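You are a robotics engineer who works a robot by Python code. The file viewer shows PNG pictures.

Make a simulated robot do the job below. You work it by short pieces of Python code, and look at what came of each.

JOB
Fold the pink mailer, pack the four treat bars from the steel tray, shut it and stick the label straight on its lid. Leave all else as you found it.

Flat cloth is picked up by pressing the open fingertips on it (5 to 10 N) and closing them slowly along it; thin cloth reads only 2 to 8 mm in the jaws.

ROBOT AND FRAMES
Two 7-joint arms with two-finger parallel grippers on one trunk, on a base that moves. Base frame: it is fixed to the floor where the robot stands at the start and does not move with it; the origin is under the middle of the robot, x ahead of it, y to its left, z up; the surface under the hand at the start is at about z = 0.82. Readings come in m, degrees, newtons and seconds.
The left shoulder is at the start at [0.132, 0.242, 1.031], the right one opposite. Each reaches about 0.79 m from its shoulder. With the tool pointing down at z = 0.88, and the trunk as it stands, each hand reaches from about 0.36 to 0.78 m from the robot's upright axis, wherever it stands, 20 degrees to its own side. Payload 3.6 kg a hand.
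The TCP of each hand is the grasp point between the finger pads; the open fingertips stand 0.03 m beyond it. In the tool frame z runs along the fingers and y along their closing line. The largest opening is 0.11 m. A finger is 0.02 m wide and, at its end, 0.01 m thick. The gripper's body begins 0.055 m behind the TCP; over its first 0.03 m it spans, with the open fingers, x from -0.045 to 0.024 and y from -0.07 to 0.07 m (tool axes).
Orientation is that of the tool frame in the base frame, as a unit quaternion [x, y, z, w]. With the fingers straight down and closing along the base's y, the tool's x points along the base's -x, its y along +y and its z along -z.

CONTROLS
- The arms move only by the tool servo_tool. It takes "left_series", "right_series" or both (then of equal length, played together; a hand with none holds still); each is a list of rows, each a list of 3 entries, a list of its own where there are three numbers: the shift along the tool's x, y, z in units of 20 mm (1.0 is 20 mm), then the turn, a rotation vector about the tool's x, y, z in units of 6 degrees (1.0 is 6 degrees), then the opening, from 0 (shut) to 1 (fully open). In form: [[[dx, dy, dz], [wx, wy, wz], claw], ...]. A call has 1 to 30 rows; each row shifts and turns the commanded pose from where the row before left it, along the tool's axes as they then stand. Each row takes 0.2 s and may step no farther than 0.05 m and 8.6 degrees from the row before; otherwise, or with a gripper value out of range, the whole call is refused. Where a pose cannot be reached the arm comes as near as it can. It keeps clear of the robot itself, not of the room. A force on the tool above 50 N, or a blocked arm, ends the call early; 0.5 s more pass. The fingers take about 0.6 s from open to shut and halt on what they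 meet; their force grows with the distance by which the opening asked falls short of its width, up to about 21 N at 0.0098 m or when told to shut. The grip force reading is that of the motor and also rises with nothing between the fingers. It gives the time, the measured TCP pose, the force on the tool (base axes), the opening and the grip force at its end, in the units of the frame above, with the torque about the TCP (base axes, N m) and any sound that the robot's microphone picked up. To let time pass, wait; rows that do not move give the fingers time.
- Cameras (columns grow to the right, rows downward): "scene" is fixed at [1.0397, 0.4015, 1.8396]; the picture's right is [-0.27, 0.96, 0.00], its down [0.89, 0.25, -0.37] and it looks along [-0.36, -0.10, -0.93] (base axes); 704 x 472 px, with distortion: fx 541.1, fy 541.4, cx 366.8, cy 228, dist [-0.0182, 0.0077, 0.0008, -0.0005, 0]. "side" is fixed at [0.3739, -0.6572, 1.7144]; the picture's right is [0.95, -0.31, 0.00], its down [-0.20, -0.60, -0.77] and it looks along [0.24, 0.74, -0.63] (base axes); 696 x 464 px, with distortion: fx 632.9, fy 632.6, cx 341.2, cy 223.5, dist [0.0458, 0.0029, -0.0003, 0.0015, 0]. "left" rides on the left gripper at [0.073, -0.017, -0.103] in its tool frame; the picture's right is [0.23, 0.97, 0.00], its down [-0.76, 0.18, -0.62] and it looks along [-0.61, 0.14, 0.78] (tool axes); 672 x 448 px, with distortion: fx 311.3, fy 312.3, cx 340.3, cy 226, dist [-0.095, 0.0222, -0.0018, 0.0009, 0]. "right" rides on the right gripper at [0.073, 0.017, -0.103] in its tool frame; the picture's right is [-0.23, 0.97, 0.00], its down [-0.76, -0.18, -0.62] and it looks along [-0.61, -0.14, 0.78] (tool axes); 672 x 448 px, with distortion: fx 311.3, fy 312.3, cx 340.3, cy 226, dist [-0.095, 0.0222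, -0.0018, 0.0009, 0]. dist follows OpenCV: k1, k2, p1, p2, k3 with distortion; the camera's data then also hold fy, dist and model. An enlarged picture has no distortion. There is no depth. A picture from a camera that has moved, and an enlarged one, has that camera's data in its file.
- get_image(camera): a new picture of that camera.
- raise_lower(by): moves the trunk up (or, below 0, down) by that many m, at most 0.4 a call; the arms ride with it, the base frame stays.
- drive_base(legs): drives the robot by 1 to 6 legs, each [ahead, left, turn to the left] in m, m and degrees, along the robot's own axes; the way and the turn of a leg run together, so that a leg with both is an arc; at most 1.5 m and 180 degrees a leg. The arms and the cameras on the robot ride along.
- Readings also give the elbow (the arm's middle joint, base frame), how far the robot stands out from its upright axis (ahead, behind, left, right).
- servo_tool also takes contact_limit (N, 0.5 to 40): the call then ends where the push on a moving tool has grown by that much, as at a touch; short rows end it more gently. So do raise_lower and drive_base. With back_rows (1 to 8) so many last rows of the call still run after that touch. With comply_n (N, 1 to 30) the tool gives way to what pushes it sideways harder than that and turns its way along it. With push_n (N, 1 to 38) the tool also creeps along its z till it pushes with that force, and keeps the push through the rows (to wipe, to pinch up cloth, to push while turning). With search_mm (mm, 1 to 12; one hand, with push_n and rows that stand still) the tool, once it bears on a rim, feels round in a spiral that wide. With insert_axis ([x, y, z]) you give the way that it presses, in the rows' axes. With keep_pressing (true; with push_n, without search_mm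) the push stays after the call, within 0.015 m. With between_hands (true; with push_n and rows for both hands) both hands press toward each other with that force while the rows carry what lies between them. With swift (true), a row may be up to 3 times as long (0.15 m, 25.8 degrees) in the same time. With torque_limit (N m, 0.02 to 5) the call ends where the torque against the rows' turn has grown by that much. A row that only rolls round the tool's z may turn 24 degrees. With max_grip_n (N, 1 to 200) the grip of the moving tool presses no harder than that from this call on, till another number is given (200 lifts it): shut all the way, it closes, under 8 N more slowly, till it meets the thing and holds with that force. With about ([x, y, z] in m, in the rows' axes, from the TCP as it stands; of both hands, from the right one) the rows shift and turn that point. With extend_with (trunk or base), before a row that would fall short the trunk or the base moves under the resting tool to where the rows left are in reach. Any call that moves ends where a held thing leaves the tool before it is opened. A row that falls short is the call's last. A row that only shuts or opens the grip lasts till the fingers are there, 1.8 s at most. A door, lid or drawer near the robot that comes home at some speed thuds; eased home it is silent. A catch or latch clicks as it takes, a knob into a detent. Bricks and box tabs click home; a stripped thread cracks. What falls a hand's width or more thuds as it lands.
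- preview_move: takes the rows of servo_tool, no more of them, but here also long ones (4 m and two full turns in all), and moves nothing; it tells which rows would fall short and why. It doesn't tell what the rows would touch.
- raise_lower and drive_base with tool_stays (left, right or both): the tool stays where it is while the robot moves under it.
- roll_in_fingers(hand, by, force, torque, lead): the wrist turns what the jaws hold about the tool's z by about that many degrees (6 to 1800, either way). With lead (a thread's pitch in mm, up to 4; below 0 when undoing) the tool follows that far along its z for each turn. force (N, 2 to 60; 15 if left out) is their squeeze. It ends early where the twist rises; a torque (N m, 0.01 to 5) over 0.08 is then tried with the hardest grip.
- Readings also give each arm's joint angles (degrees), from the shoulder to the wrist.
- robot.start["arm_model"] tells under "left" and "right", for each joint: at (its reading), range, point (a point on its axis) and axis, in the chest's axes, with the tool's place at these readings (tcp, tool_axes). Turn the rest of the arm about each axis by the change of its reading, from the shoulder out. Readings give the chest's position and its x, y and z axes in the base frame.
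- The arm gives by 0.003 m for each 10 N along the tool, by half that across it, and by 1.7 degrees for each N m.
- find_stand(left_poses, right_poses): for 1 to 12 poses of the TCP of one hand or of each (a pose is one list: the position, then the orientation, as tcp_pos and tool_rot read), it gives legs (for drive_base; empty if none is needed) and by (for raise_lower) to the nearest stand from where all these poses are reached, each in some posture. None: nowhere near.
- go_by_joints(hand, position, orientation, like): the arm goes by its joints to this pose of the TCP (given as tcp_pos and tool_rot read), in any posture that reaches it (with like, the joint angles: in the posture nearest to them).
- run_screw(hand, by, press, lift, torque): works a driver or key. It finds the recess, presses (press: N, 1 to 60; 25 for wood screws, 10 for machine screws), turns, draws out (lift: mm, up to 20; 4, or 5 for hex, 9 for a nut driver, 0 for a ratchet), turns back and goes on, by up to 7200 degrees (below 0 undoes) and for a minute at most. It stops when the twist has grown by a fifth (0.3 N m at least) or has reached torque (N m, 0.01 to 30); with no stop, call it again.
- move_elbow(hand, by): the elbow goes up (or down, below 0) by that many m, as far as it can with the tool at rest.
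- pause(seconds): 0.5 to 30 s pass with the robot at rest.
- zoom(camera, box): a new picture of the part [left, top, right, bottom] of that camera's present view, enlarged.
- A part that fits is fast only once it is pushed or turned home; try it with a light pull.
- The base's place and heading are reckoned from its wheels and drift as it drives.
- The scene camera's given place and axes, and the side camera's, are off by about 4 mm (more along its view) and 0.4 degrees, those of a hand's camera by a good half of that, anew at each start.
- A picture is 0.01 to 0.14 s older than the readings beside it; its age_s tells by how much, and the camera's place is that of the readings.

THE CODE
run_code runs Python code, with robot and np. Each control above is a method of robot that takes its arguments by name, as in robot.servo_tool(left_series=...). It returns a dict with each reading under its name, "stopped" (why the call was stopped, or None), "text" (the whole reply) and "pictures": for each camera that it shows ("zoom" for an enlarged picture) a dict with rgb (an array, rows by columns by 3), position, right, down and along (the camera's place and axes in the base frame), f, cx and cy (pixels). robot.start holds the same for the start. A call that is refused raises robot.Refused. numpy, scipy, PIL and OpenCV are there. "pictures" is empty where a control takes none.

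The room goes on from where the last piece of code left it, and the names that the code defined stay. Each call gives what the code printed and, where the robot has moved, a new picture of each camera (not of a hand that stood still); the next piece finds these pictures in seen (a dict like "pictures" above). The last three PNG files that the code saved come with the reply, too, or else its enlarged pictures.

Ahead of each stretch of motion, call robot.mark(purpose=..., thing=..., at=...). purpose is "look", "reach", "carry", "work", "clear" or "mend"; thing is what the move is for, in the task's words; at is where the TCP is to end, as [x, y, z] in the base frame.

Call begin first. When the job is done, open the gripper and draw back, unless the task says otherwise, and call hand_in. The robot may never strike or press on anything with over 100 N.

Request:
begin()

```text
The code runs in /workdir/runs/start0.
t: 0.0
left_tcp_pos: [0.2449, 0.5789, 1.0105]
left_tool_rot: [0.0, 1.0, 0.001, 0.0]
left_force: [-0.9, -0.2, 0.0]
left_ft_torque: [0.04, 0.02, 0.05]
left_gripper_width: 0.11
left_finger_force: 0.0
left_joint angles: [126.5, 15.4, 65.9, 109.4, 22.0, 126.4, 4.5]
left_elbow: [0.406, 0.3522, 1.1335]
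right_tcp_pos: [0.4928, 0.0249, 1.0401]
right_tool_rot: [0.0, 1.0, -0.001, 0.0]
right_force: [0.3, -0.4, 0.9]
right_ft_torque: [0.03, 0.0, -0.01]
right_gripper_width: 0.1101
right_finger_force: 0.0
right_joint angles: [140.7, 6.2, -94.6, 82.1, -96.0, 114.8, -142.4]
right_elbow: [0.3974, -0.2461, 1.1968]
trunk travel left (down, up): [-0.15, 0.613]
robot x, y, heading: [-0.0029, 0.001, -0.0]
stands out: [0.551, 0.27, 0.65, 0.308]
chest position: [0.1134, 0.0005, 1.0357]
chest axes: [[0.9497, -0.0001, -0.3132], [0.0, 1.0, -0.0002], [0.3132, 0.0002, 0.9497]]
at 0 s; pictures: scene, right, left, side
```

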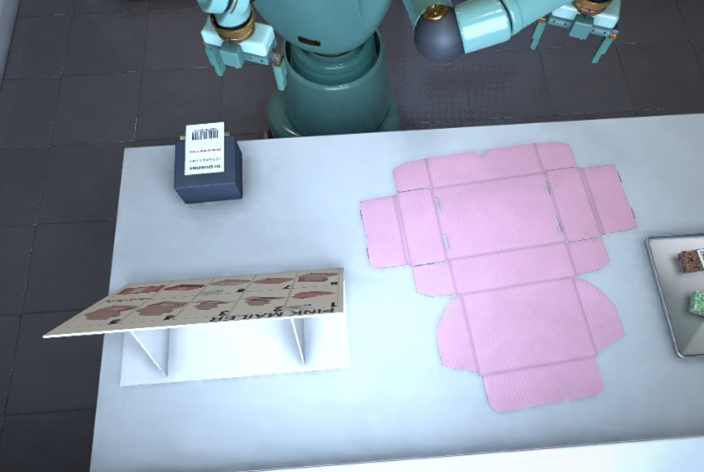

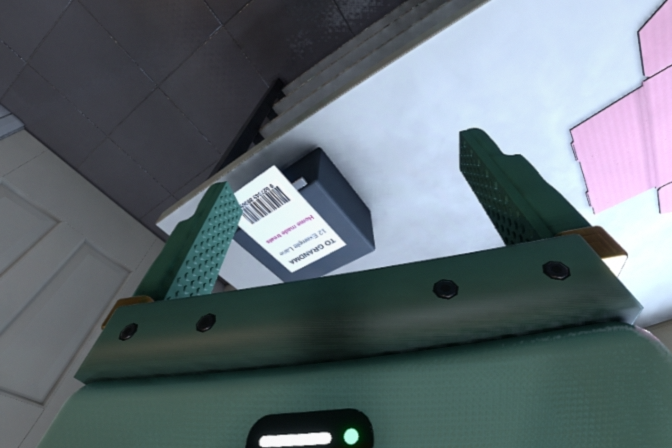

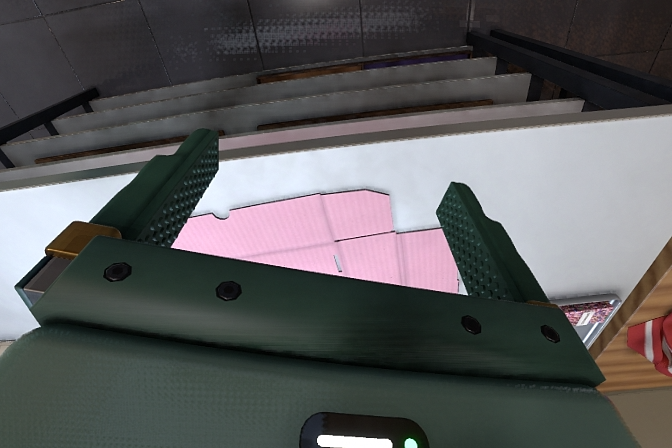

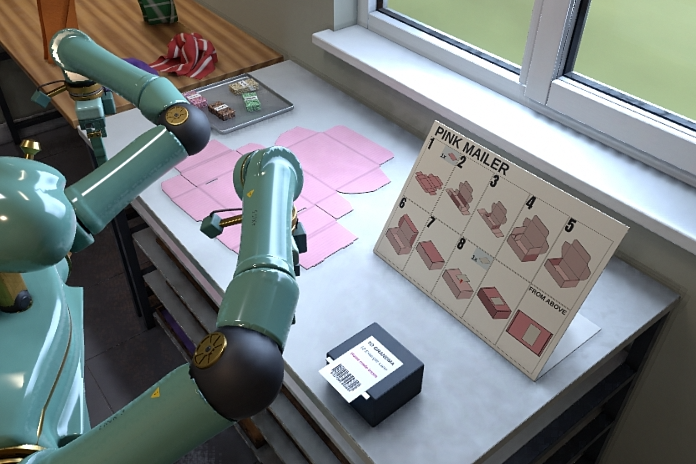

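```python
from PIL import Image
def save(p,name):
    Image.fromarray(np.asarray(p['rgb']).astype(np.uint8)).save(name)
r=robot.zoom(camera='side',box=[360,110,640,390]); save(r['pictures']['zoom'],'a.png')
print(r['text']); print({k:(v if k!='rgb' else v.shape) for k,v in r['pictures']['zoom'].items()})
r=robot.zoom(camera='scene',box=[345,125,655,425]); save(r['pictures']['zoom'],'b.png')
r=robot.zoom(camera='side',box=[160,60,310,160]); save(r['pictures']['zoom'],'c.png')
print(robot.start.keys())
print(robot.start['arm_model'])
```

```text
1.65 times; it has an f, cx and cy of its own
{'position': array([ 0.3739, -0.6572,  1.7144]), 'right': array([ 0.9508, -0.3099,  0.    ]), 'down': array([-0.1959, -0.6012, -0.7747]), 'along': array([ 0.24  ,  0.7366, -0.6323]), 'f': 1041.4, 'cx': 99.1, 'cy': 186.4, 'age_s': 0.031, 'rgb': (460, 696, 3)}
dict_keys(['stopped', 'text', 't', 'left_tcp_pos', 'left_tool_rot', 'left_force', 'left_ft_torque', 'left_gripper_width', 'left_finger_force', 'left_joint angles', 'left_elbow', 'right_tcp_pos', 'right_tool_rot', 'right_force', 'right_ft_torque', 'right_gripper_width', 'right_finger_force', 'right_joint angles', 'right_elbow', 'trunk travel left (down, up)', 'robot x, y, heading', 'stands out', 'chest position', 'chest axes', 'pictures', 'arm_model'])
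{'left': {'at': [126.46, 15.35, 65.87, 109.42, 21.96, 126.37, 4.45], 'range': [[-66.0, 170.0], [-23.0, 147.0], [-147.0, 147.0], [2.0, 144.0], [-164.0, 164.0], [-164.0, 164.0], [-172.0, 172.0]], 'point': [[0.0192, 0.1735, 0.0001], [0.0192, 0.2415, 0.0002], [0.0918, 0.2663, 0.0538], [0.2483, 0.3497, 0.1845], [0.2036, 0.4339, 0.2006], [0.0724, 0.5792, 0.1974], [0.0896, 0.5793, 0.1452]], 'axis': [[0.0001, -1.0, -0.0002], [-0.5948, -0.0002, 0.8039], [-0.7752, -0.2647, -0.5736], [-0.4558, -0.3944, 0.798], [0.6702, -0.742, 0.0162], [-0.2205, -0.8634, 0.4538], [-0.3132, -0.0002, 0.9497]], 'slides': [False, False, False, False, False, False, False], 'tcp': [0.1319, 0.5793, 0.017], 'tool_axes': [[-0.9497, 0.0, -0.3132], [0.0, 1.0, 0.0002], [0.3132, 0.0002, -0.9497]]}, 'right': {'at': [140.66, 6.24, -94.58, 82.14, -95.96, 114.77, -142.41], 'range': [[-66.0, 170.0], [-23.0, 147.0], [-147.0, 147.0], [2.0, 144.0], [-164.0, 164.0], [-164.0, 164.0], [-172.0, 172.0]], 'point': [[0.0192, -0.1739, 0.0001], [0.0192, -0.2419, 0.0001], [0.0782, -0.2521, 0.0721], [0.2195, -0.247, 0.241], [0.257, -0.165, 0.2759], [0.2991, 0.0244, 0.303], [0.3164, 0.0244, 0.2507]], 'axis': [[0.0001, -1.0, -0.0002], [0.7739, 0.0002, -0.6334], [0.6296, -0.1088, 0.7693], [-0.7659, 0.0792, 0.6381], [0.2152, 0.9667, 0.1384], [-0.3453, 0.686, -0.6405], [0.313, 0.0, -0.9497]], 'slides': [False, False, False, False, False, False, False], 'tcp': [0.3586, 0.0244, 0.1225], 'tool_axes': [[-0.9497, -0.0005, -0.3131], [-0.0004, 1.0, -0.0002], [0.313, 0.0, -0.9497]]}}
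at 0 s; pictures: a.png, b.png, c.png
```

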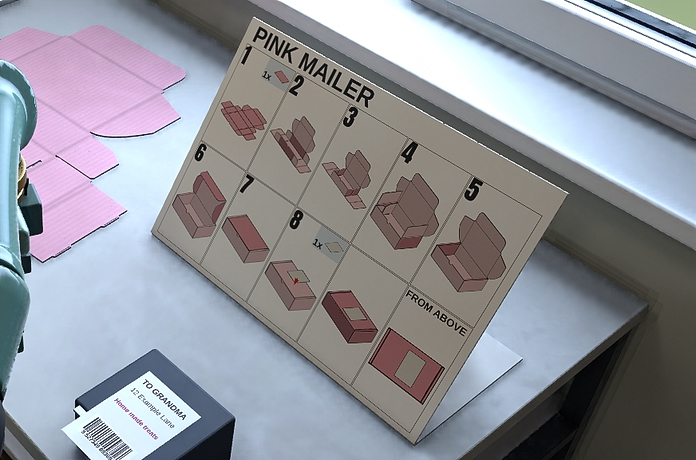

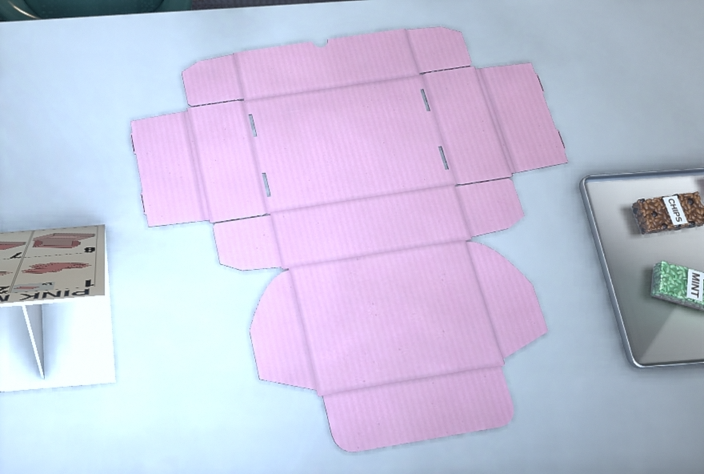

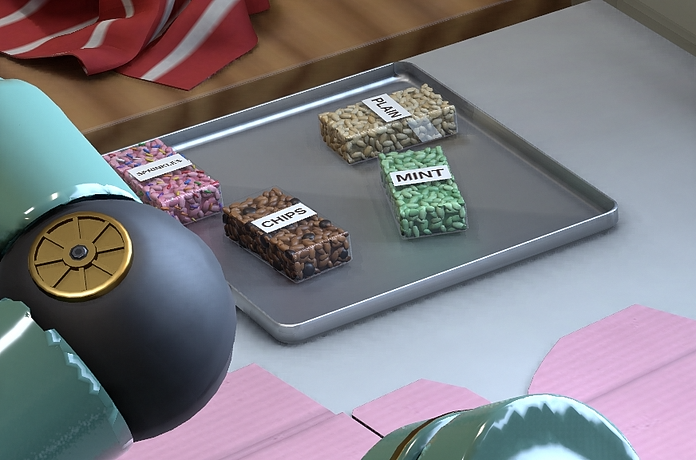

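```python
r=robot.zoom(camera='side',box=[405,135,520,245]); save(r['pictures']['zoom'],'a.png')
r=robot.zoom(camera='side',box=[490,180,610,300]); save(r['pictures']['zoom'],'b.png')
r=robot.zoom(camera='side',box=[378,195,488,305]); save(r['pictures']['zoom'],'c.png')
```

```text
at 0 s; pictures: a.png, b.png, c.png
```

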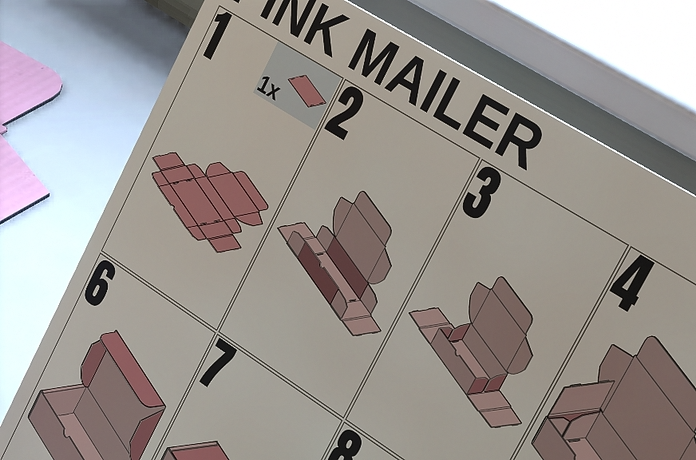

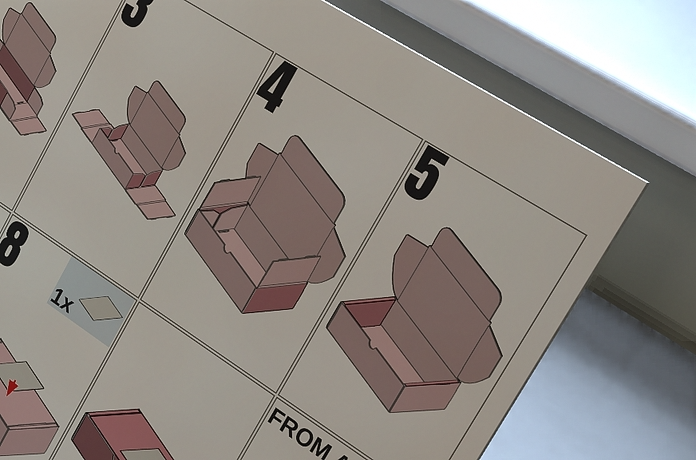

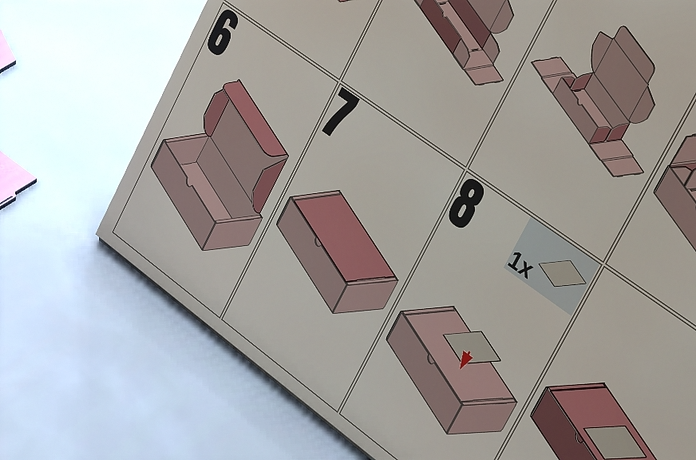

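```python
r=robot.zoom(camera='side',box=[460,260,580,370]); save(r['pictures']['zoom'],'a.png')
r=robot.zoom(camera='side',box=[305,315,435,435]); save(r['pictures']['zoom'],'b.png')
r=robot.zoom(camera='scene',box=[150,110,270,215]); save(r['pictures']['zoom'],'c.png')
```

```text
at 0 s; pictures: a.png, b.png, c.png
```

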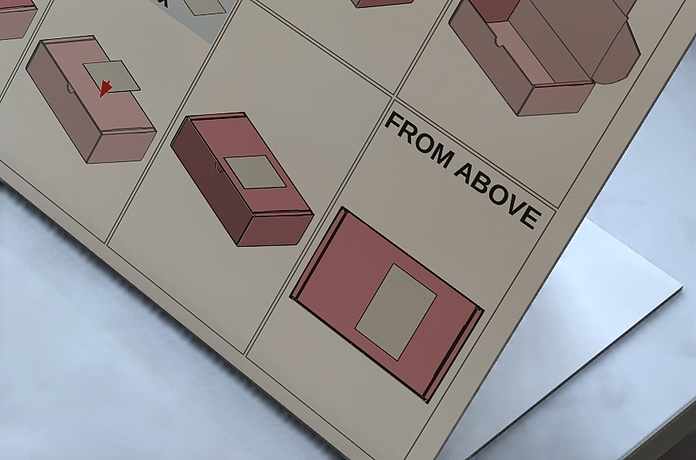

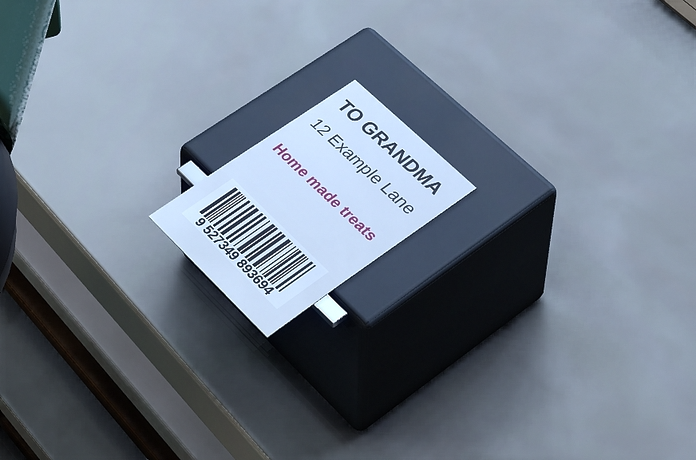

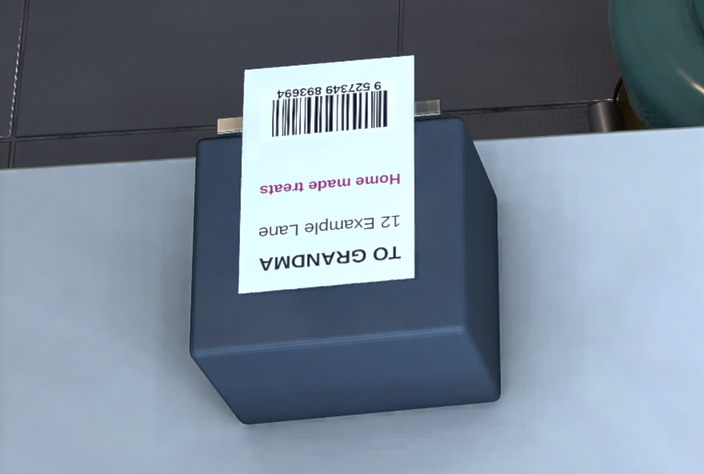

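```python
import cv2
from scipy.spatial.transform import Rotation as Rot
np.set_printoptions(precision=4,suppress=True,linewidth=150)
S=robot.start['pictures']
for k,v in S.items(): print(k,{a:b for a,b in v.items() if a!='rgb'})
def ray(p,u,v):
    fx=p['f']; fy=p.get('fy',fx)
    if 'dist' in p and p['dist'] is not None:
        K=np.array([[fx,0,p['cx']],[0,fy,p['cy']],[0,0,1.]])
        xy=cv2.undistortPoints(np.array([[[u,v]]],float),K,np.array(p['dist'],float))[0,0]
    else: xy=((u-p['cx'])/fx,(v-p['cy'])/fy)
    d=np.array(p['right'])*xy[0]+np.array(p['down'])*xy[1]+np.array(p['along'])
    return np.array(p['position'],float),d/np.linalg.norm(d)
def onz(p,u,v,z):
    o,d=ray(p,u,v); return o+d*(z-o[2])/d[2]
def tri(*obs):
    A=np.zeros((3,3));b=np.zeros(3);R=[]
    for p,u,v in obs:
        o,d=ray(p,u,v);M=np.eye(3)-np.outer(d,d);A+=M;b+=M@o;R.append((M,o))
    x=np.linalg.solve(A,b); return x,[round(float(np.linalg.norm(M@(x-o))),4) for M,o in R]
def proj(p,X):
    X=np.atleast_2d(np.array(X,float))-np.array(p['position'])
    c=np.stack([X@np.array(p['right']),X@np.array(p['down']),X@np.array(p['along'])],1)
    fx=p['f']; fy=p.get('fy',fx)
    K=np.array([[fx,0,p['cx']],[0,fy,p['cy']],[0,0,1.]])
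    dist=np.array(p['dist'],float) if p.get('dist') is not None else np.zeros(5)
    return cv2.projectPoints(c,np.zeros(3),np.zeros(3),K,dist)[0][:,0]
def Z(cam,box,name=None):
    p=robot.zoom(camera=cam,box=[int(b) for b in box])['pictures']['zoom']
    if name: save(p,name)
    return p
z1=Z('scene',[350,150,500,310],'a.png')
z2=Z('scene',[500,130,650,290],'b.png')
z3=Z('scene',[425,265,640,420],'c.png')
```

```text
scene {'position': array([1.0397, 0.4015, 1.8396]), 'right': array([-0.2723,  0.9622,  0.    ]), 'down': array([ 0.8932,  0.2528, -0.372 ]), 'along': array([-0.3579, -0.1013, -0.9282]), 'f': 541.1, 'cx': 366.8, 'cy': 228.0, 'fy': 541.4, 'dist': array([-0.0182,  0.0077,  0.0008, -0.0005,  0.    ]), 'model': 'radial', 'age_s': 0.042}
right {'position': array([0.4206, 0.0417, 1.1436]), 'right': array([ 0.2277,  0.9738, -0.0025]), 'down': array([ 0.7622, -0.1766,  0.6228]), 'along': array([ 0.606 , -0.1436, -0.7824]), 'f': 311.3, 'cx': 340.3, 'cy': 226.0, 'fy': 312.3, 'dist': array([-0.095 ,  0.0222, -0.0018,  0.0009,  0.    ]), 'model': 'radial', 'age_s': 0.026}
left {'position': array([0.1715, 0.5632, 1.1138]), 'right': array([-0.2266,  0.974 ,  0.0007]), 'down': array([0.7624, 0.1769, 0.6224]), 'along': array([ 0.6062,  0.1416, -0.7826]), 'f': 311.3, 'cx': 340.3, 'cy': 226.0, 'fy': 312.3, 'dist': array([-0.095 ,  0.0222, -0.0018,  0.0009,  0.    ]), 'model': 'radial', 'age_s': 0.041}
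side {'position': array([ 0.3739, -0.6572,  1.7144]), 'right': array([ 0.9508, -0.3099,  0.    ]), 'down': array([-0.1959, -0.6012, -0.7747]), 'along': array([ 0.24  ,  0.7366, -0.6323]), 'f': 632.9, 'cx': 341.2, 'cy': 223.5, 'fy': 632.6, 'dist': array([ 0.0458,  0.0029, -0.0003,  0.0015,  0.    ]), 'model': 'radial', 'age_s': 0.031}
at 0 s; pictures: a.png, b.png, c.png
```

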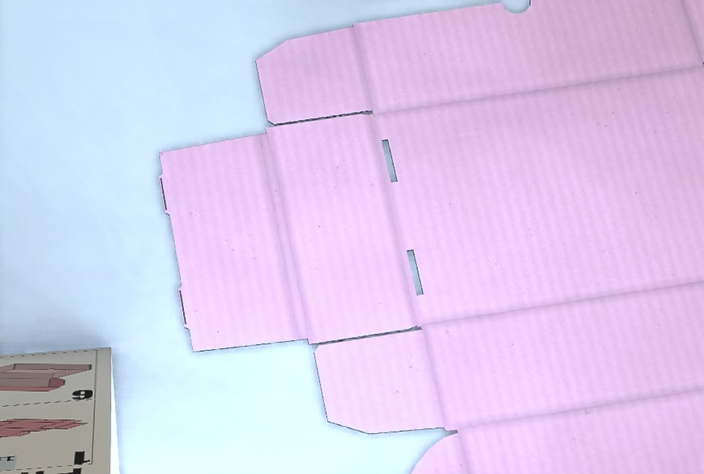

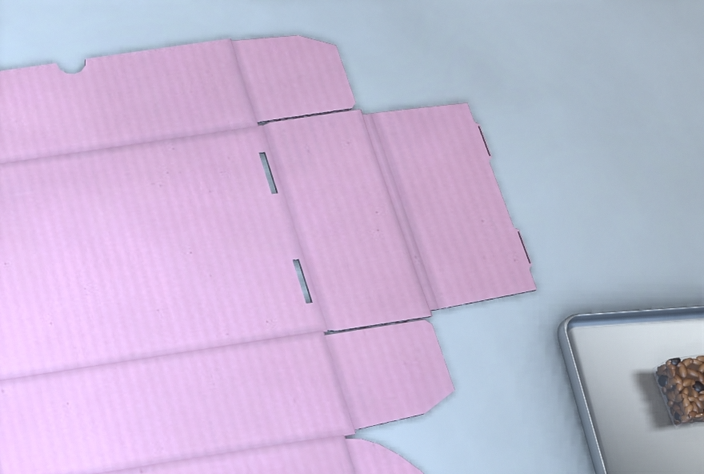

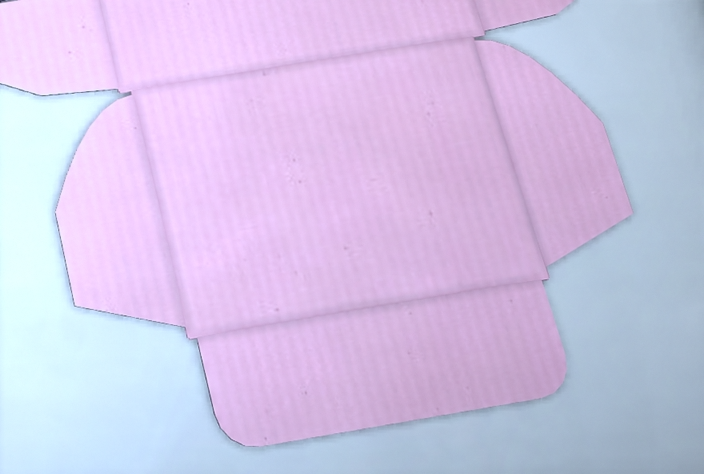

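```python
s1=Z('side',[280,115,400,215],'a.png')
s2=Z('side',[270,185,380,280],'b.png')
s3=Z('side',[150,125,270,245],'c.png')
```

```text
at 0 s; pictures: a.png, b.png, c.png
```

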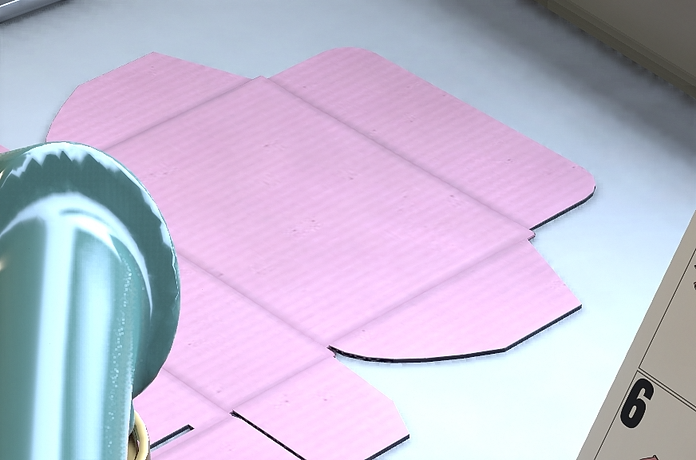

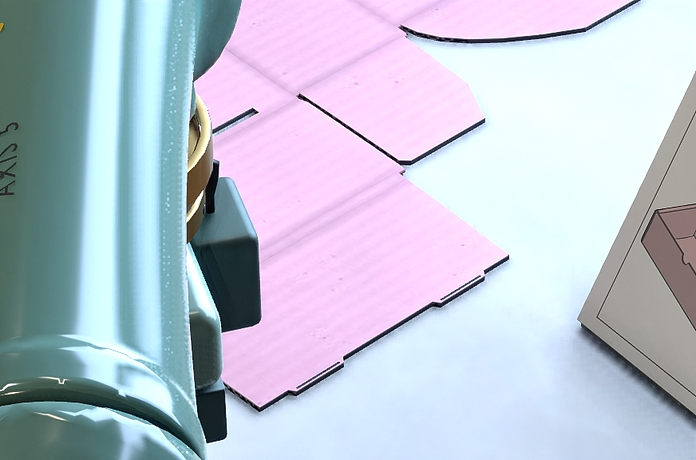

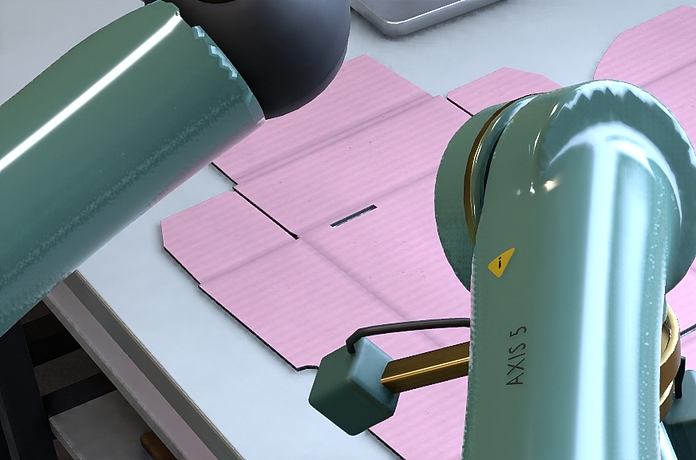

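```python
prs={'R inner far corner':((z1,193,351),(s2,509,256)),
'R inner near corner':((z1,160,153),(s2,260,408)),
'R lidflap corner':((z3,75,306),(s1,581,305)),
'L lidflap corner':((z3,633,213),(s1,154,53)),
'lid R corner':((z3,189,338),(s1,533,237)),
'lid L corner':((z3,548,279),(s1,259,76)),
'R back ear':((z1,328,421),(s2,485,119)),
'L front ear root':((z2,258,123),(s3,297,237)),
'L front ear':((z2,301,36),(s3,164,246)),
}
for k,v in prs.items(): print(k,*tri(*v))
```

```text
R inner far corner [0.7301 0.3219 0.8249] [0.0017, 0.0017]
R inner near corner [0.5976 0.2611 0.8253] [0.0017, 0.0017]
R lidflap corner [0.874  0.497  0.8245] [0.0018, 0.0018]
L lidflap corner [0.7266 0.8143 0.8263] [0.0021, 0.0021]
lid R corner [0.8736 0.5671 0.8227] [0.002, 0.002]
lid L corner [0.7796 0.7699 0.8253] [0.0009, 0.0009]
R back ear [0.7521 0.4195 0.8249] [0.0017, 0.0017]
L front ear root [0.4255 0.6142 0.828 ] [0.0011, 0.0011]
L front ear [0.3454 0.6334 0.8263] [0.0017, 0.0017]
at 0 s; pictures: none, as the robot has not moved
```

```python
zt=0.824
pts={'base nearR':(z1,372,113),'base farR':(z1,421,327),'base nearL':(z2,258,123),'base farL':(z2,325,333),
'R inner near':(z1,160,153),'R inner far':(z1,193,351),'L inner near':(z2,468,103),'L inner far':(z2,536,290),
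'R side near':(z1,267,128),'R side far':(z1,309,344),'L side near':(z2,361,111),'L side far':(z2,431,317),
'front top R':(z1,355,24),'front top L':(z2,231,40),'notch':(z2,73,72),
'FR ear a':(z1,256,61),'FR ear b':(z1,286,40),'FR ear c':(z1,269,122),'FL ear a':(z2,301,36),'FL ear b':(z2,335,44),'FL ear c':(z2,355,105),
'BR ear a':(z1,328,421),'BR ear b':(z1,370,433),'back top R':(z1,445,431),'lid root R':(z1,457,432),'back top L':(z2,356,434),'lid root L':(z2,345,437),
'lid R':(z3,189,338),'lid L':(z3,548,279),'tuck root R':(z3,198,339),'tuck root L':(z3,541,281),'tuck edge R':(z3,250,446),'tuck edge L':(z3,545,396),
'Rflap a':(z3,75,306),'Rflap b':(z3,56,213),'Rflap c':(z3,185,327),'Lflap a':(z3,633,213),'Lflap b':(z3,604,123),'Lflap c':(z3,546,265),
'slotR1a':(z1,385,140),'slotR1b':(z1,394,181),'slotR2a':(z1,410,250),'slotR2b':(z1,420,294),
'slotL1a':(z2,262,152),'slotL1b':(z2,274,193),'slotL2a':(z2,296,260),'slotL2b':(z2,309,302)}
W={k:onz(*v,zt) for k,v in pts.items()}
C=np.mean([W[k] for k in ['base nearR','base farR','base nearL','base farL']],0)
e=(W['L inner near']+W['L inner far']-W['R inner near']-W['R inner far']); e/=np.linalg.norm(e)
th=np.arctan2(-e[0],e[1]); print(C,np.degrees(th))
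Rb=Rot.from_euler('z',th).as_matrix()
for k,v in W.items(): print(k,v,(Rb.T@(v-C)*1000).round(1)[:2])
# table edge
for u,v in [(124,148),(400,129),(703,114),(91,471)]: print(onz(S['scene'],u,v,0.821))
def topview(p,C,Rb,z,xr,yr,res=0.001,name=None):
    xs=np.arange(xr[1],xr[0],-res); ys=np.arange(yr[1],yr[0],-res)
    X,Y=np.meshgrid(xs,ys,indexing='ij')
    P=np.stack([X.ravel(),Y.ravel(),0*X.ravel()],1)@Rb.T+np.array([C[0],C[1],z])
    uv=proj(p,P).reshape(len(xs),len(ys),2).astype(np.float32)
    im=cv2.remap(np.asarray(p['rgb']).astype(np.uint8),uv[...,0],uv[...,1],cv2.INTER_CUBIC)
    if name: Image.fromarray(im).save(name)
    return im
topview(S['scene'],[0,0],np.eye(3),0.824,(0,1.2),(-0.4,1.2),0.0015,'a.png');
topview(S['side'],[0,0],np.eye(3),0.824,(0,1.2),(-0.3,1.3),0.0015,'b.png');
```

```text
[0.5467 0.5403 0.824 ] 24.894528946406393
base nearR [0.525  0.3968 0.824 ] [ -80.  -121.1]
base farR [0.6707 0.4647 0.824 ] [  80.7 -120.8]
base nearL [0.4218 0.6156 0.824 ] [-81.6 120.8]
base farL [0.5691 0.6842 0.824 ] [ 80.9 121.1]
R inner near [0.5955 0.2616 0.824 ] [ -73.1 -273.4]
R inner far [0.7283 0.3227 0.824 ] [  73.2 -273.9]
L inner near [0.3645 0.7586 0.824 ] [-73.3 274.7]
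L inner far [0.4982 0.8192 0.824 ] [ 73.4 273.4]
R side near [0.5565 0.3286 0.824 ] [ -80.2 -196.2]
R side far [0.7026 0.3956 0.824 ] [  80.5 -196.9]
L side near [0.392  0.6853 0.824 ] [-79.2 196.6]
L side far [0.5378 0.7522 0.824 ] [ 81.1 195.9]
front top R [0.4589 0.3687 0.824 ] [-151.9 -118.8]
front top L [0.3592 0.586  0.824 ] [-150.9  120.3]
notch [0.417  0.4798 0.824 ] [-143.1   -0.3]
FR ear a [0.5074 0.3076 0.824 ] [-133.6 -194.6]
FR ear b [0.4851 0.324  0.824 ] [-146.9 -170.3]
FR ear c [0.5516 0.3287 0.824 ] [ -84.6 -194. ]
FL ear a [0.3418 0.6348 0.824 ] [-146.   171.9]
FL ear b [0.3418 0.6597 0.824 ] [-135.6  194.5]
FL ear c [0.3883 0.6805 0.824 ] [-84.6 193.8]
BR ear a [0.7504 0.4204 0.824 ] [ 134.3 -194.6]
BR ear b [0.7507 0.4486 0.824 ] [ 146.5 -169.1]
back top R [0.7361 0.4953 0.824 ] [ 152.9 -120.6]
lid root R [0.7346 0.5029 0.824 ] [ 154.8 -113. ]
back top L [0.6348 0.714  0.824 ] [153.1 120.4]
lid root L [0.6389 0.7073 0.824 ] [153.9 112.6]
lid R [0.8721 0.5679 0.824 ] [ 306.8 -112. ]
lid L [0.7785 0.7709 0.824 ] [307.3 111.6]
tuck root R [0.8712 0.5732 0.824 ] [ 308.2 -106.8]
tuck root L [0.7808 0.767  0.824 ] [307.8 107. ]
tuck edge R [0.9228 0.6144 0.824 ] [372.3 -91.1]
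tuck edge L [0.8475 0.7773 0.824 ] [372.6  88.4]
Rflap a [0.8724 0.4979 0.824 ] [ 277.6 -175.6]
Rflap b [0.8208 0.4742 0.824 ] [ 220.9 -175.4]
Rflap c [0.8664 0.5643 0.824 ] [ 300.1 -112.8]
Lflap a [0.7239 0.8166 0.824 ] [277.1 175.9]
Lflap b [0.6718 0.7933 0.824 ] [220.  176.8]
Lflap c [0.7704 0.7687 0.824 ] [299.1 113. ]
slotR1a [0.543  0.4104 0.824 ] [ -58.  -116.3]
slotR1b [0.5718 0.4235 0.824 ] [ -26.4 -116.6]
slotR2a [0.6189 0.4454 0.824 ] [  25.5 -116.5]
slotR2b [0.648  0.4589 0.824 ] [  57.7 -116.5]
slotL1a [0.4441 0.6219 0.824 ] [-58.7 117.2]
slotL1b [0.4739 0.635  0.824 ] [-26.1 116.5]
slotL2a [0.5208 0.6574 0.824 ] [ 25.8 117.1]
slotL2b [0.5495 0.6705 0.824 ] [ 57.4 116.9]
[ 0.6104 -0.2659  0.821 ]
[0.4024 0.2967 0.821 ]
[0.1782 0.9383 0.821 ]
[ 1.2111 -0.0449  0.821 ]
at 0 s; pictures: a.png, b.png
```

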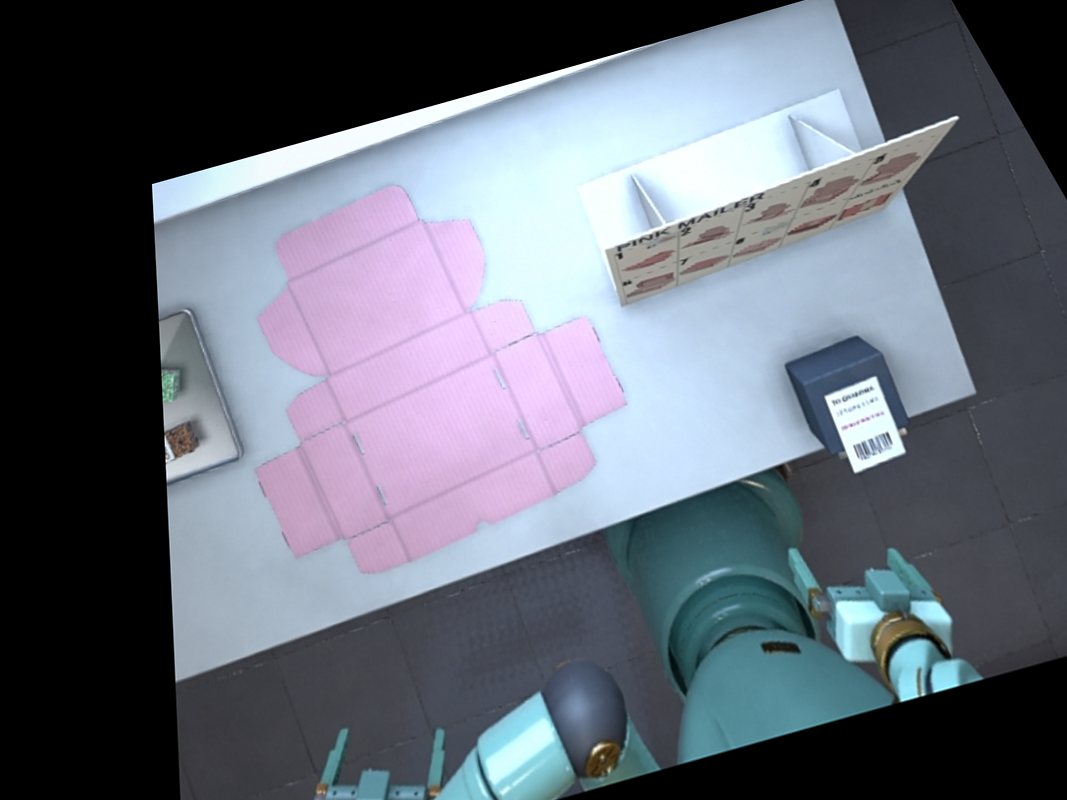

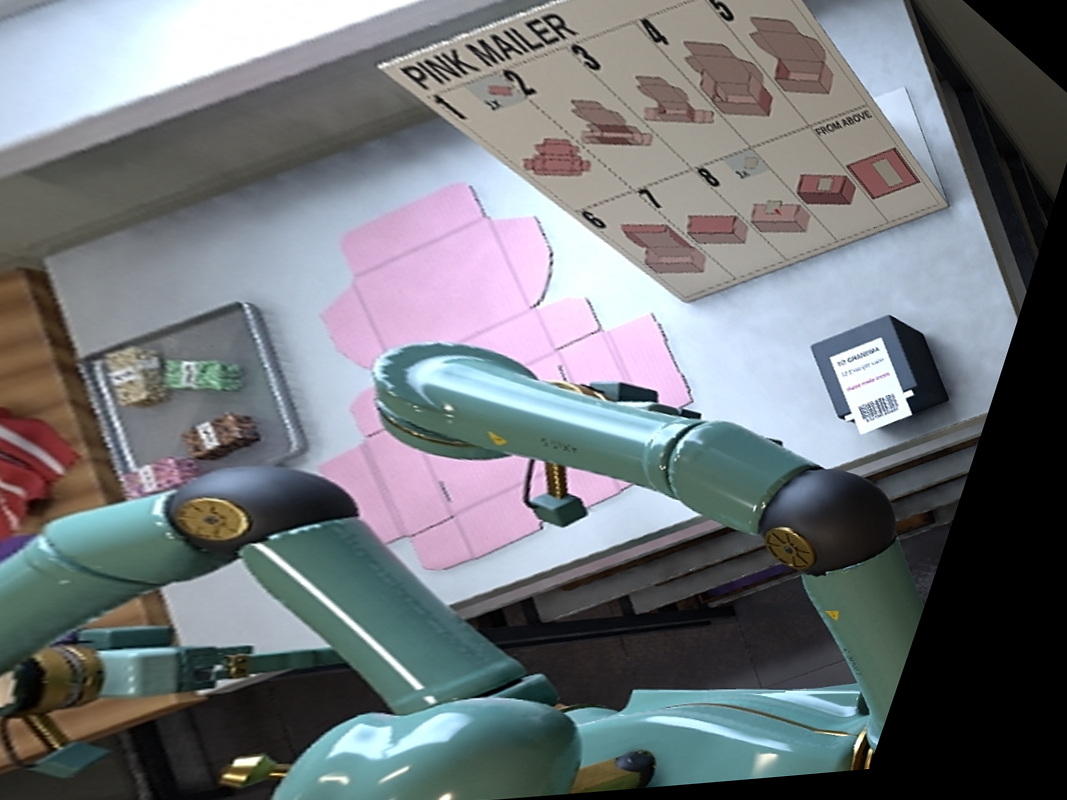

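```python
Z('scene',[190,10,310,100],'a.png')
Z('scene',[520,0,630,72],'b.png')
Z('right',[420,110,570,240],'c.png');
```

```text
at 0 s; pictures: a.png, b.png, c.png
```

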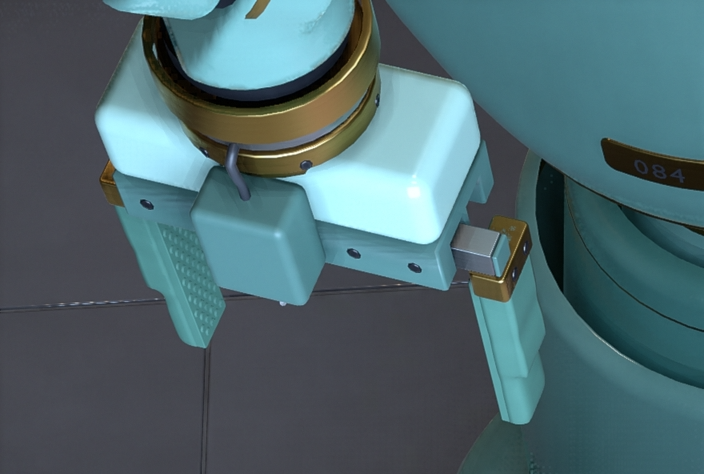

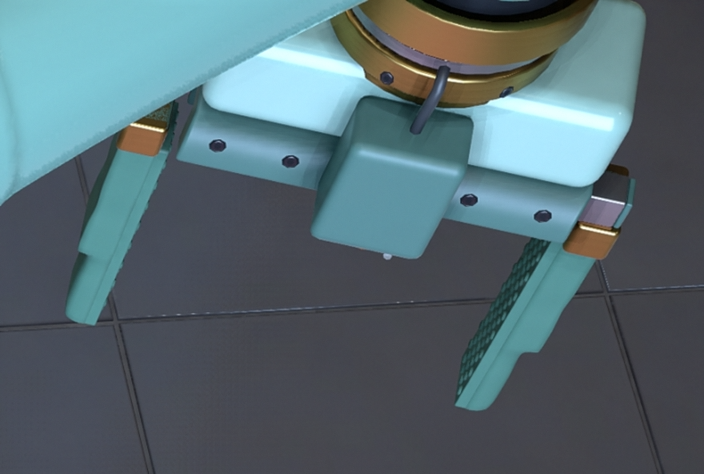

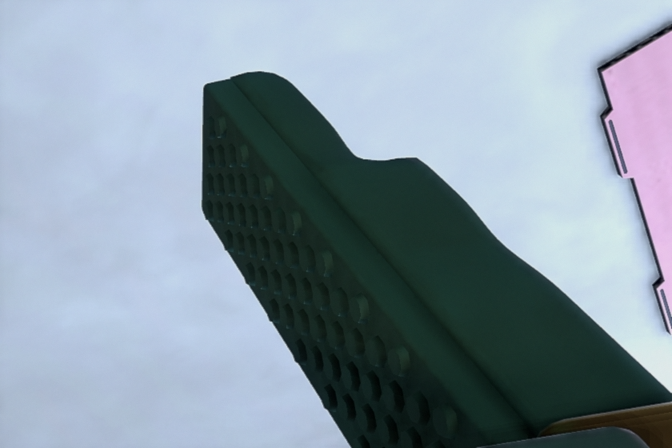

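```python
Z('side',[20,50,140,175],'a.png')
Z('left',[170,150,470,310],'b.png')
Z('right',[540,90,672,230],'c.png');
```

```text
at 0 s; pictures: a.png, b.png, c.png
```

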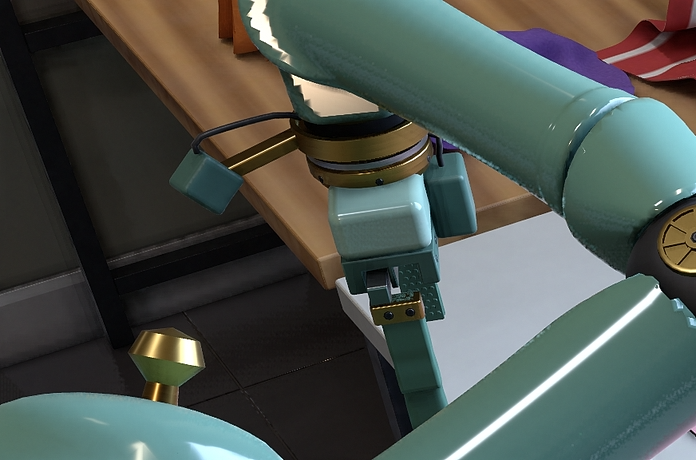

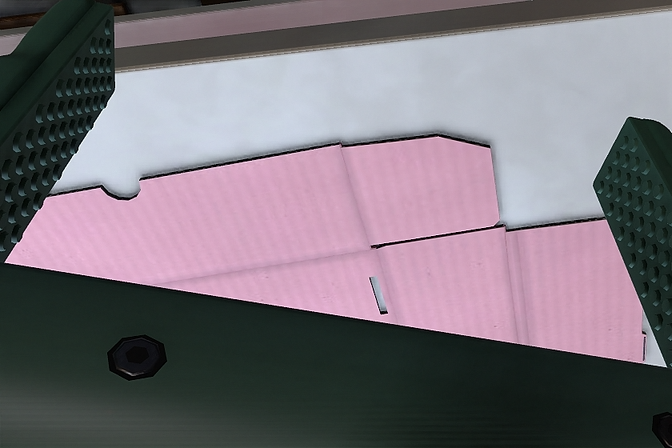

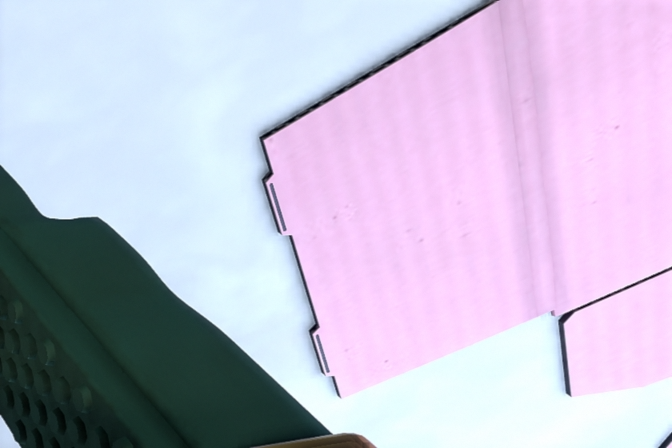

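```python
hl=Z('left',[170,150,470,310]); hr=Z('right',[540,90,672,230])
prs={'R inner near':((z1,160,153),(s2,260,408),(hr,262,138)),
'R inner far':((z1,193,351),(s2,509,256),(hr,341,398)),
'R side far':((z1,309,344),(s2,404,170),(hr,554,317)),
'BR ear a':((z1,328,421),(s2,485,119),(hr,571,396)),
'FL ear root':((z2,258,123),(s3,297,237),(hl,372,247)),
'FL ear a':((z2,301,36),(s3,164,246),(hl,438,137)),
'FL ear b':((z2,335,44),(s3,161,222),(hl,490,147)),
'front top L':((z2,231,40),(s3,199,286),(hl,340,145)),
'L side near':((z2,361,111),(s3,233,187),(hl,504,227)),
}
for k,v in prs.items(): print(k,*tri(*v),'| scene+hand',*tri(v[0],v[2]),'| side+hand',*tri(v[1],v[2]))
Z('right',[560,115,620,175],'a.png');Z('left',[310,178,410,245],'b.png');Z('side',[305,225,365,275],'c.png');
```

```text
R inner near [0.5966 0.2611 0.8235] [0.0014, 0.0026, 0.0017] | scene+hand [0.5951 0.2611 0.8224] [0.0004, 0.0004] | side+hand [0.5995 0.2655 0.8178] [0.0017, 0.0017]
R inner far [0.7295 0.3224 0.8232] [0.0013, 0.0025, 0.0014] | scene+hand [0.728  0.3225 0.8226] [0.0001, 0.0001] | side+hand [0.734  0.3281 0.8172] [0.0008, 0.0008]
R side far [0.7038 0.3952 0.8232] [0.0014, 0.0021, 0.0012] | scene+hand [0.7025 0.3952 0.8225] [0.0005, 0.0005] | side+hand [0.708  0.4016 0.8172] [0.0007, 0.0007]
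BR ear a [0.7515 0.4202 0.8228] [0.0014, 0.0026, 0.0016] | scene+hand [0.7499 0.4202 0.822 ] [0.0002, 0.0002] | side+hand [0.7572 0.4286 0.8155] [0.0006, 0.0006]
FL ear root [0.4236 0.6153 0.8247] [0.0012, 0.0031, 0.0026] | scene+hand [0.4215 0.6151 0.8234] [0.0006, 0.0006] | side+hand [0.4247 0.616  0.8233] [0.0027, 0.0027]
FL ear a [0.3439 0.6329 0.8245] [0.0021, 0.0028, 0.0029] | scene+hand [0.342  0.6329 0.8238] [0.0019, 0.0019] | side+hand [0.3447 0.6323 0.8235] [0.0026, 0.0026]
FL ear b [0.344  0.6592 0.8246] [0.0016, 0.0035, 0.0027] | scene+hand [0.3417 0.6591 0.8236] [0.0007, 0.0007] | side+hand [0.3453 0.6604 0.8223] [0.0028, 0.0028]
front top L [0.3601 0.5851 0.8237] [0.0012, 0.0026, 0.0025] | scene+hand [0.3584 0.585  0.8228] [0.0011, 0.0011] | side+hand [0.3608 0.5849 0.8229] [0.0024, 0.0024]
L side near [0.3929 0.6848 0.8236] [0.0011, 0.0026, 0.0025] | scene+hand [0.3913 0.6847 0.8223] [0.0011, 0.0011] | side+hand [0.3937 0.6851 0.8225] [0.0024, 0.0024]
at 0 s; pictures: a.png, b.png, c.png
```

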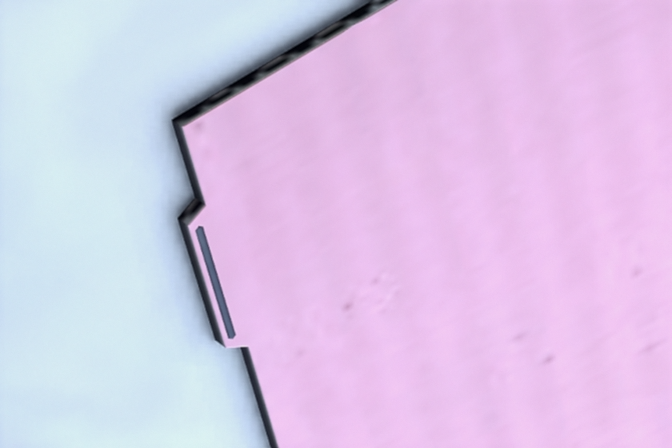

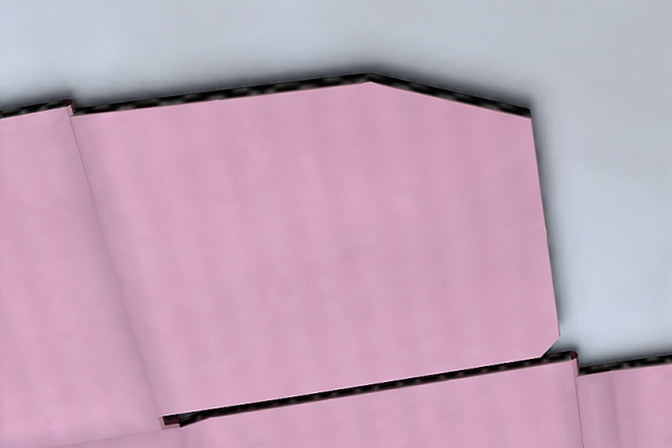

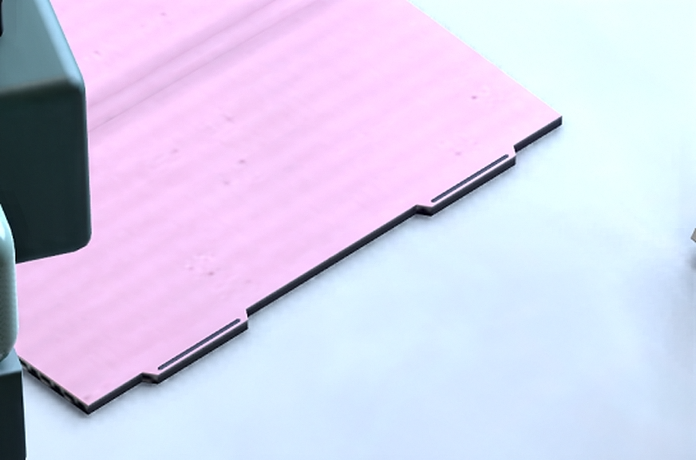

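```python
zt=0.823
W={k:onz(*v,zt) for k,v in pts.items()}
C=np.mean([W[k] for k in ['base nearR','base farR','base nearL','base farL']],0); print(C)
Z('side',[0,230,350,464],'a.png');Z('scene',[230,20,470,180],'b.png')
zb=Z('scene',[345,125,655,425])
im=topview(zb,C,Rb,zt,(-0.2,0.4),(-0.3,0.3),0.0006)
for x in range(-200,401,50):
    r=int((400-x)/0.6); cv2.line(im,(0,r),(12,r),(0,0,0),1); cv2.putText(im,str(x),(14,r+4),0,0.4,(0,0,0))
for y in range(-300,301,50):
    c=int((300-y)/0.6); cv2.line(im,(c,0),(c,12),(0,0,0),1); cv2.putText(im,str(y),(c-12,26),0,0.4,(0,0,0))
Image.fromarray(im).save('c.png')
B=lambda p:(Rb.T@(np.array(p)-np.array([C[0],C[1],0.82]))*1000).round(0)
sc,sd=S['scene'],S['side']
print('card TL',B(tri((sc,344,268),(sd,435,121))[0]),'TR',B(tri((sc,43,336),(sd,629,227))[0]),'BL',B(onz(sd,374,252,0.82)),'BR',B(onz(sd,535,381,0.82)))
for n,u,v in [('chips',272-40,112),('mint',251,101),('plain',243,88),('spr',196,99)]: print(n,B(onz(sd,u,v,0.845)))
print('tray',B(onz(sc,645,238,0.835)),B(onz(sc,679,357,0.835)))
print('label',B(tri((sc,186,125),(sd,367-9,401+0))[0]))
```

```text
[0.5462 0.5405 0.823 ]
card TL [ 170. -348.  293.] TR [ 180. -759.  267.] BL [  72. -329.    0.] BR [  38. -747.    0.]
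chips [176. 328.  25.]
mint [253. 343.  25.]
plain [283. 423.  25.]
spr [145. 459.  25.]
tray [100. 275.  15.] [334. 256.  15.]
label [-256. -606.   83.]
at 0 s; pictures: a.png, b.png, c.png
```

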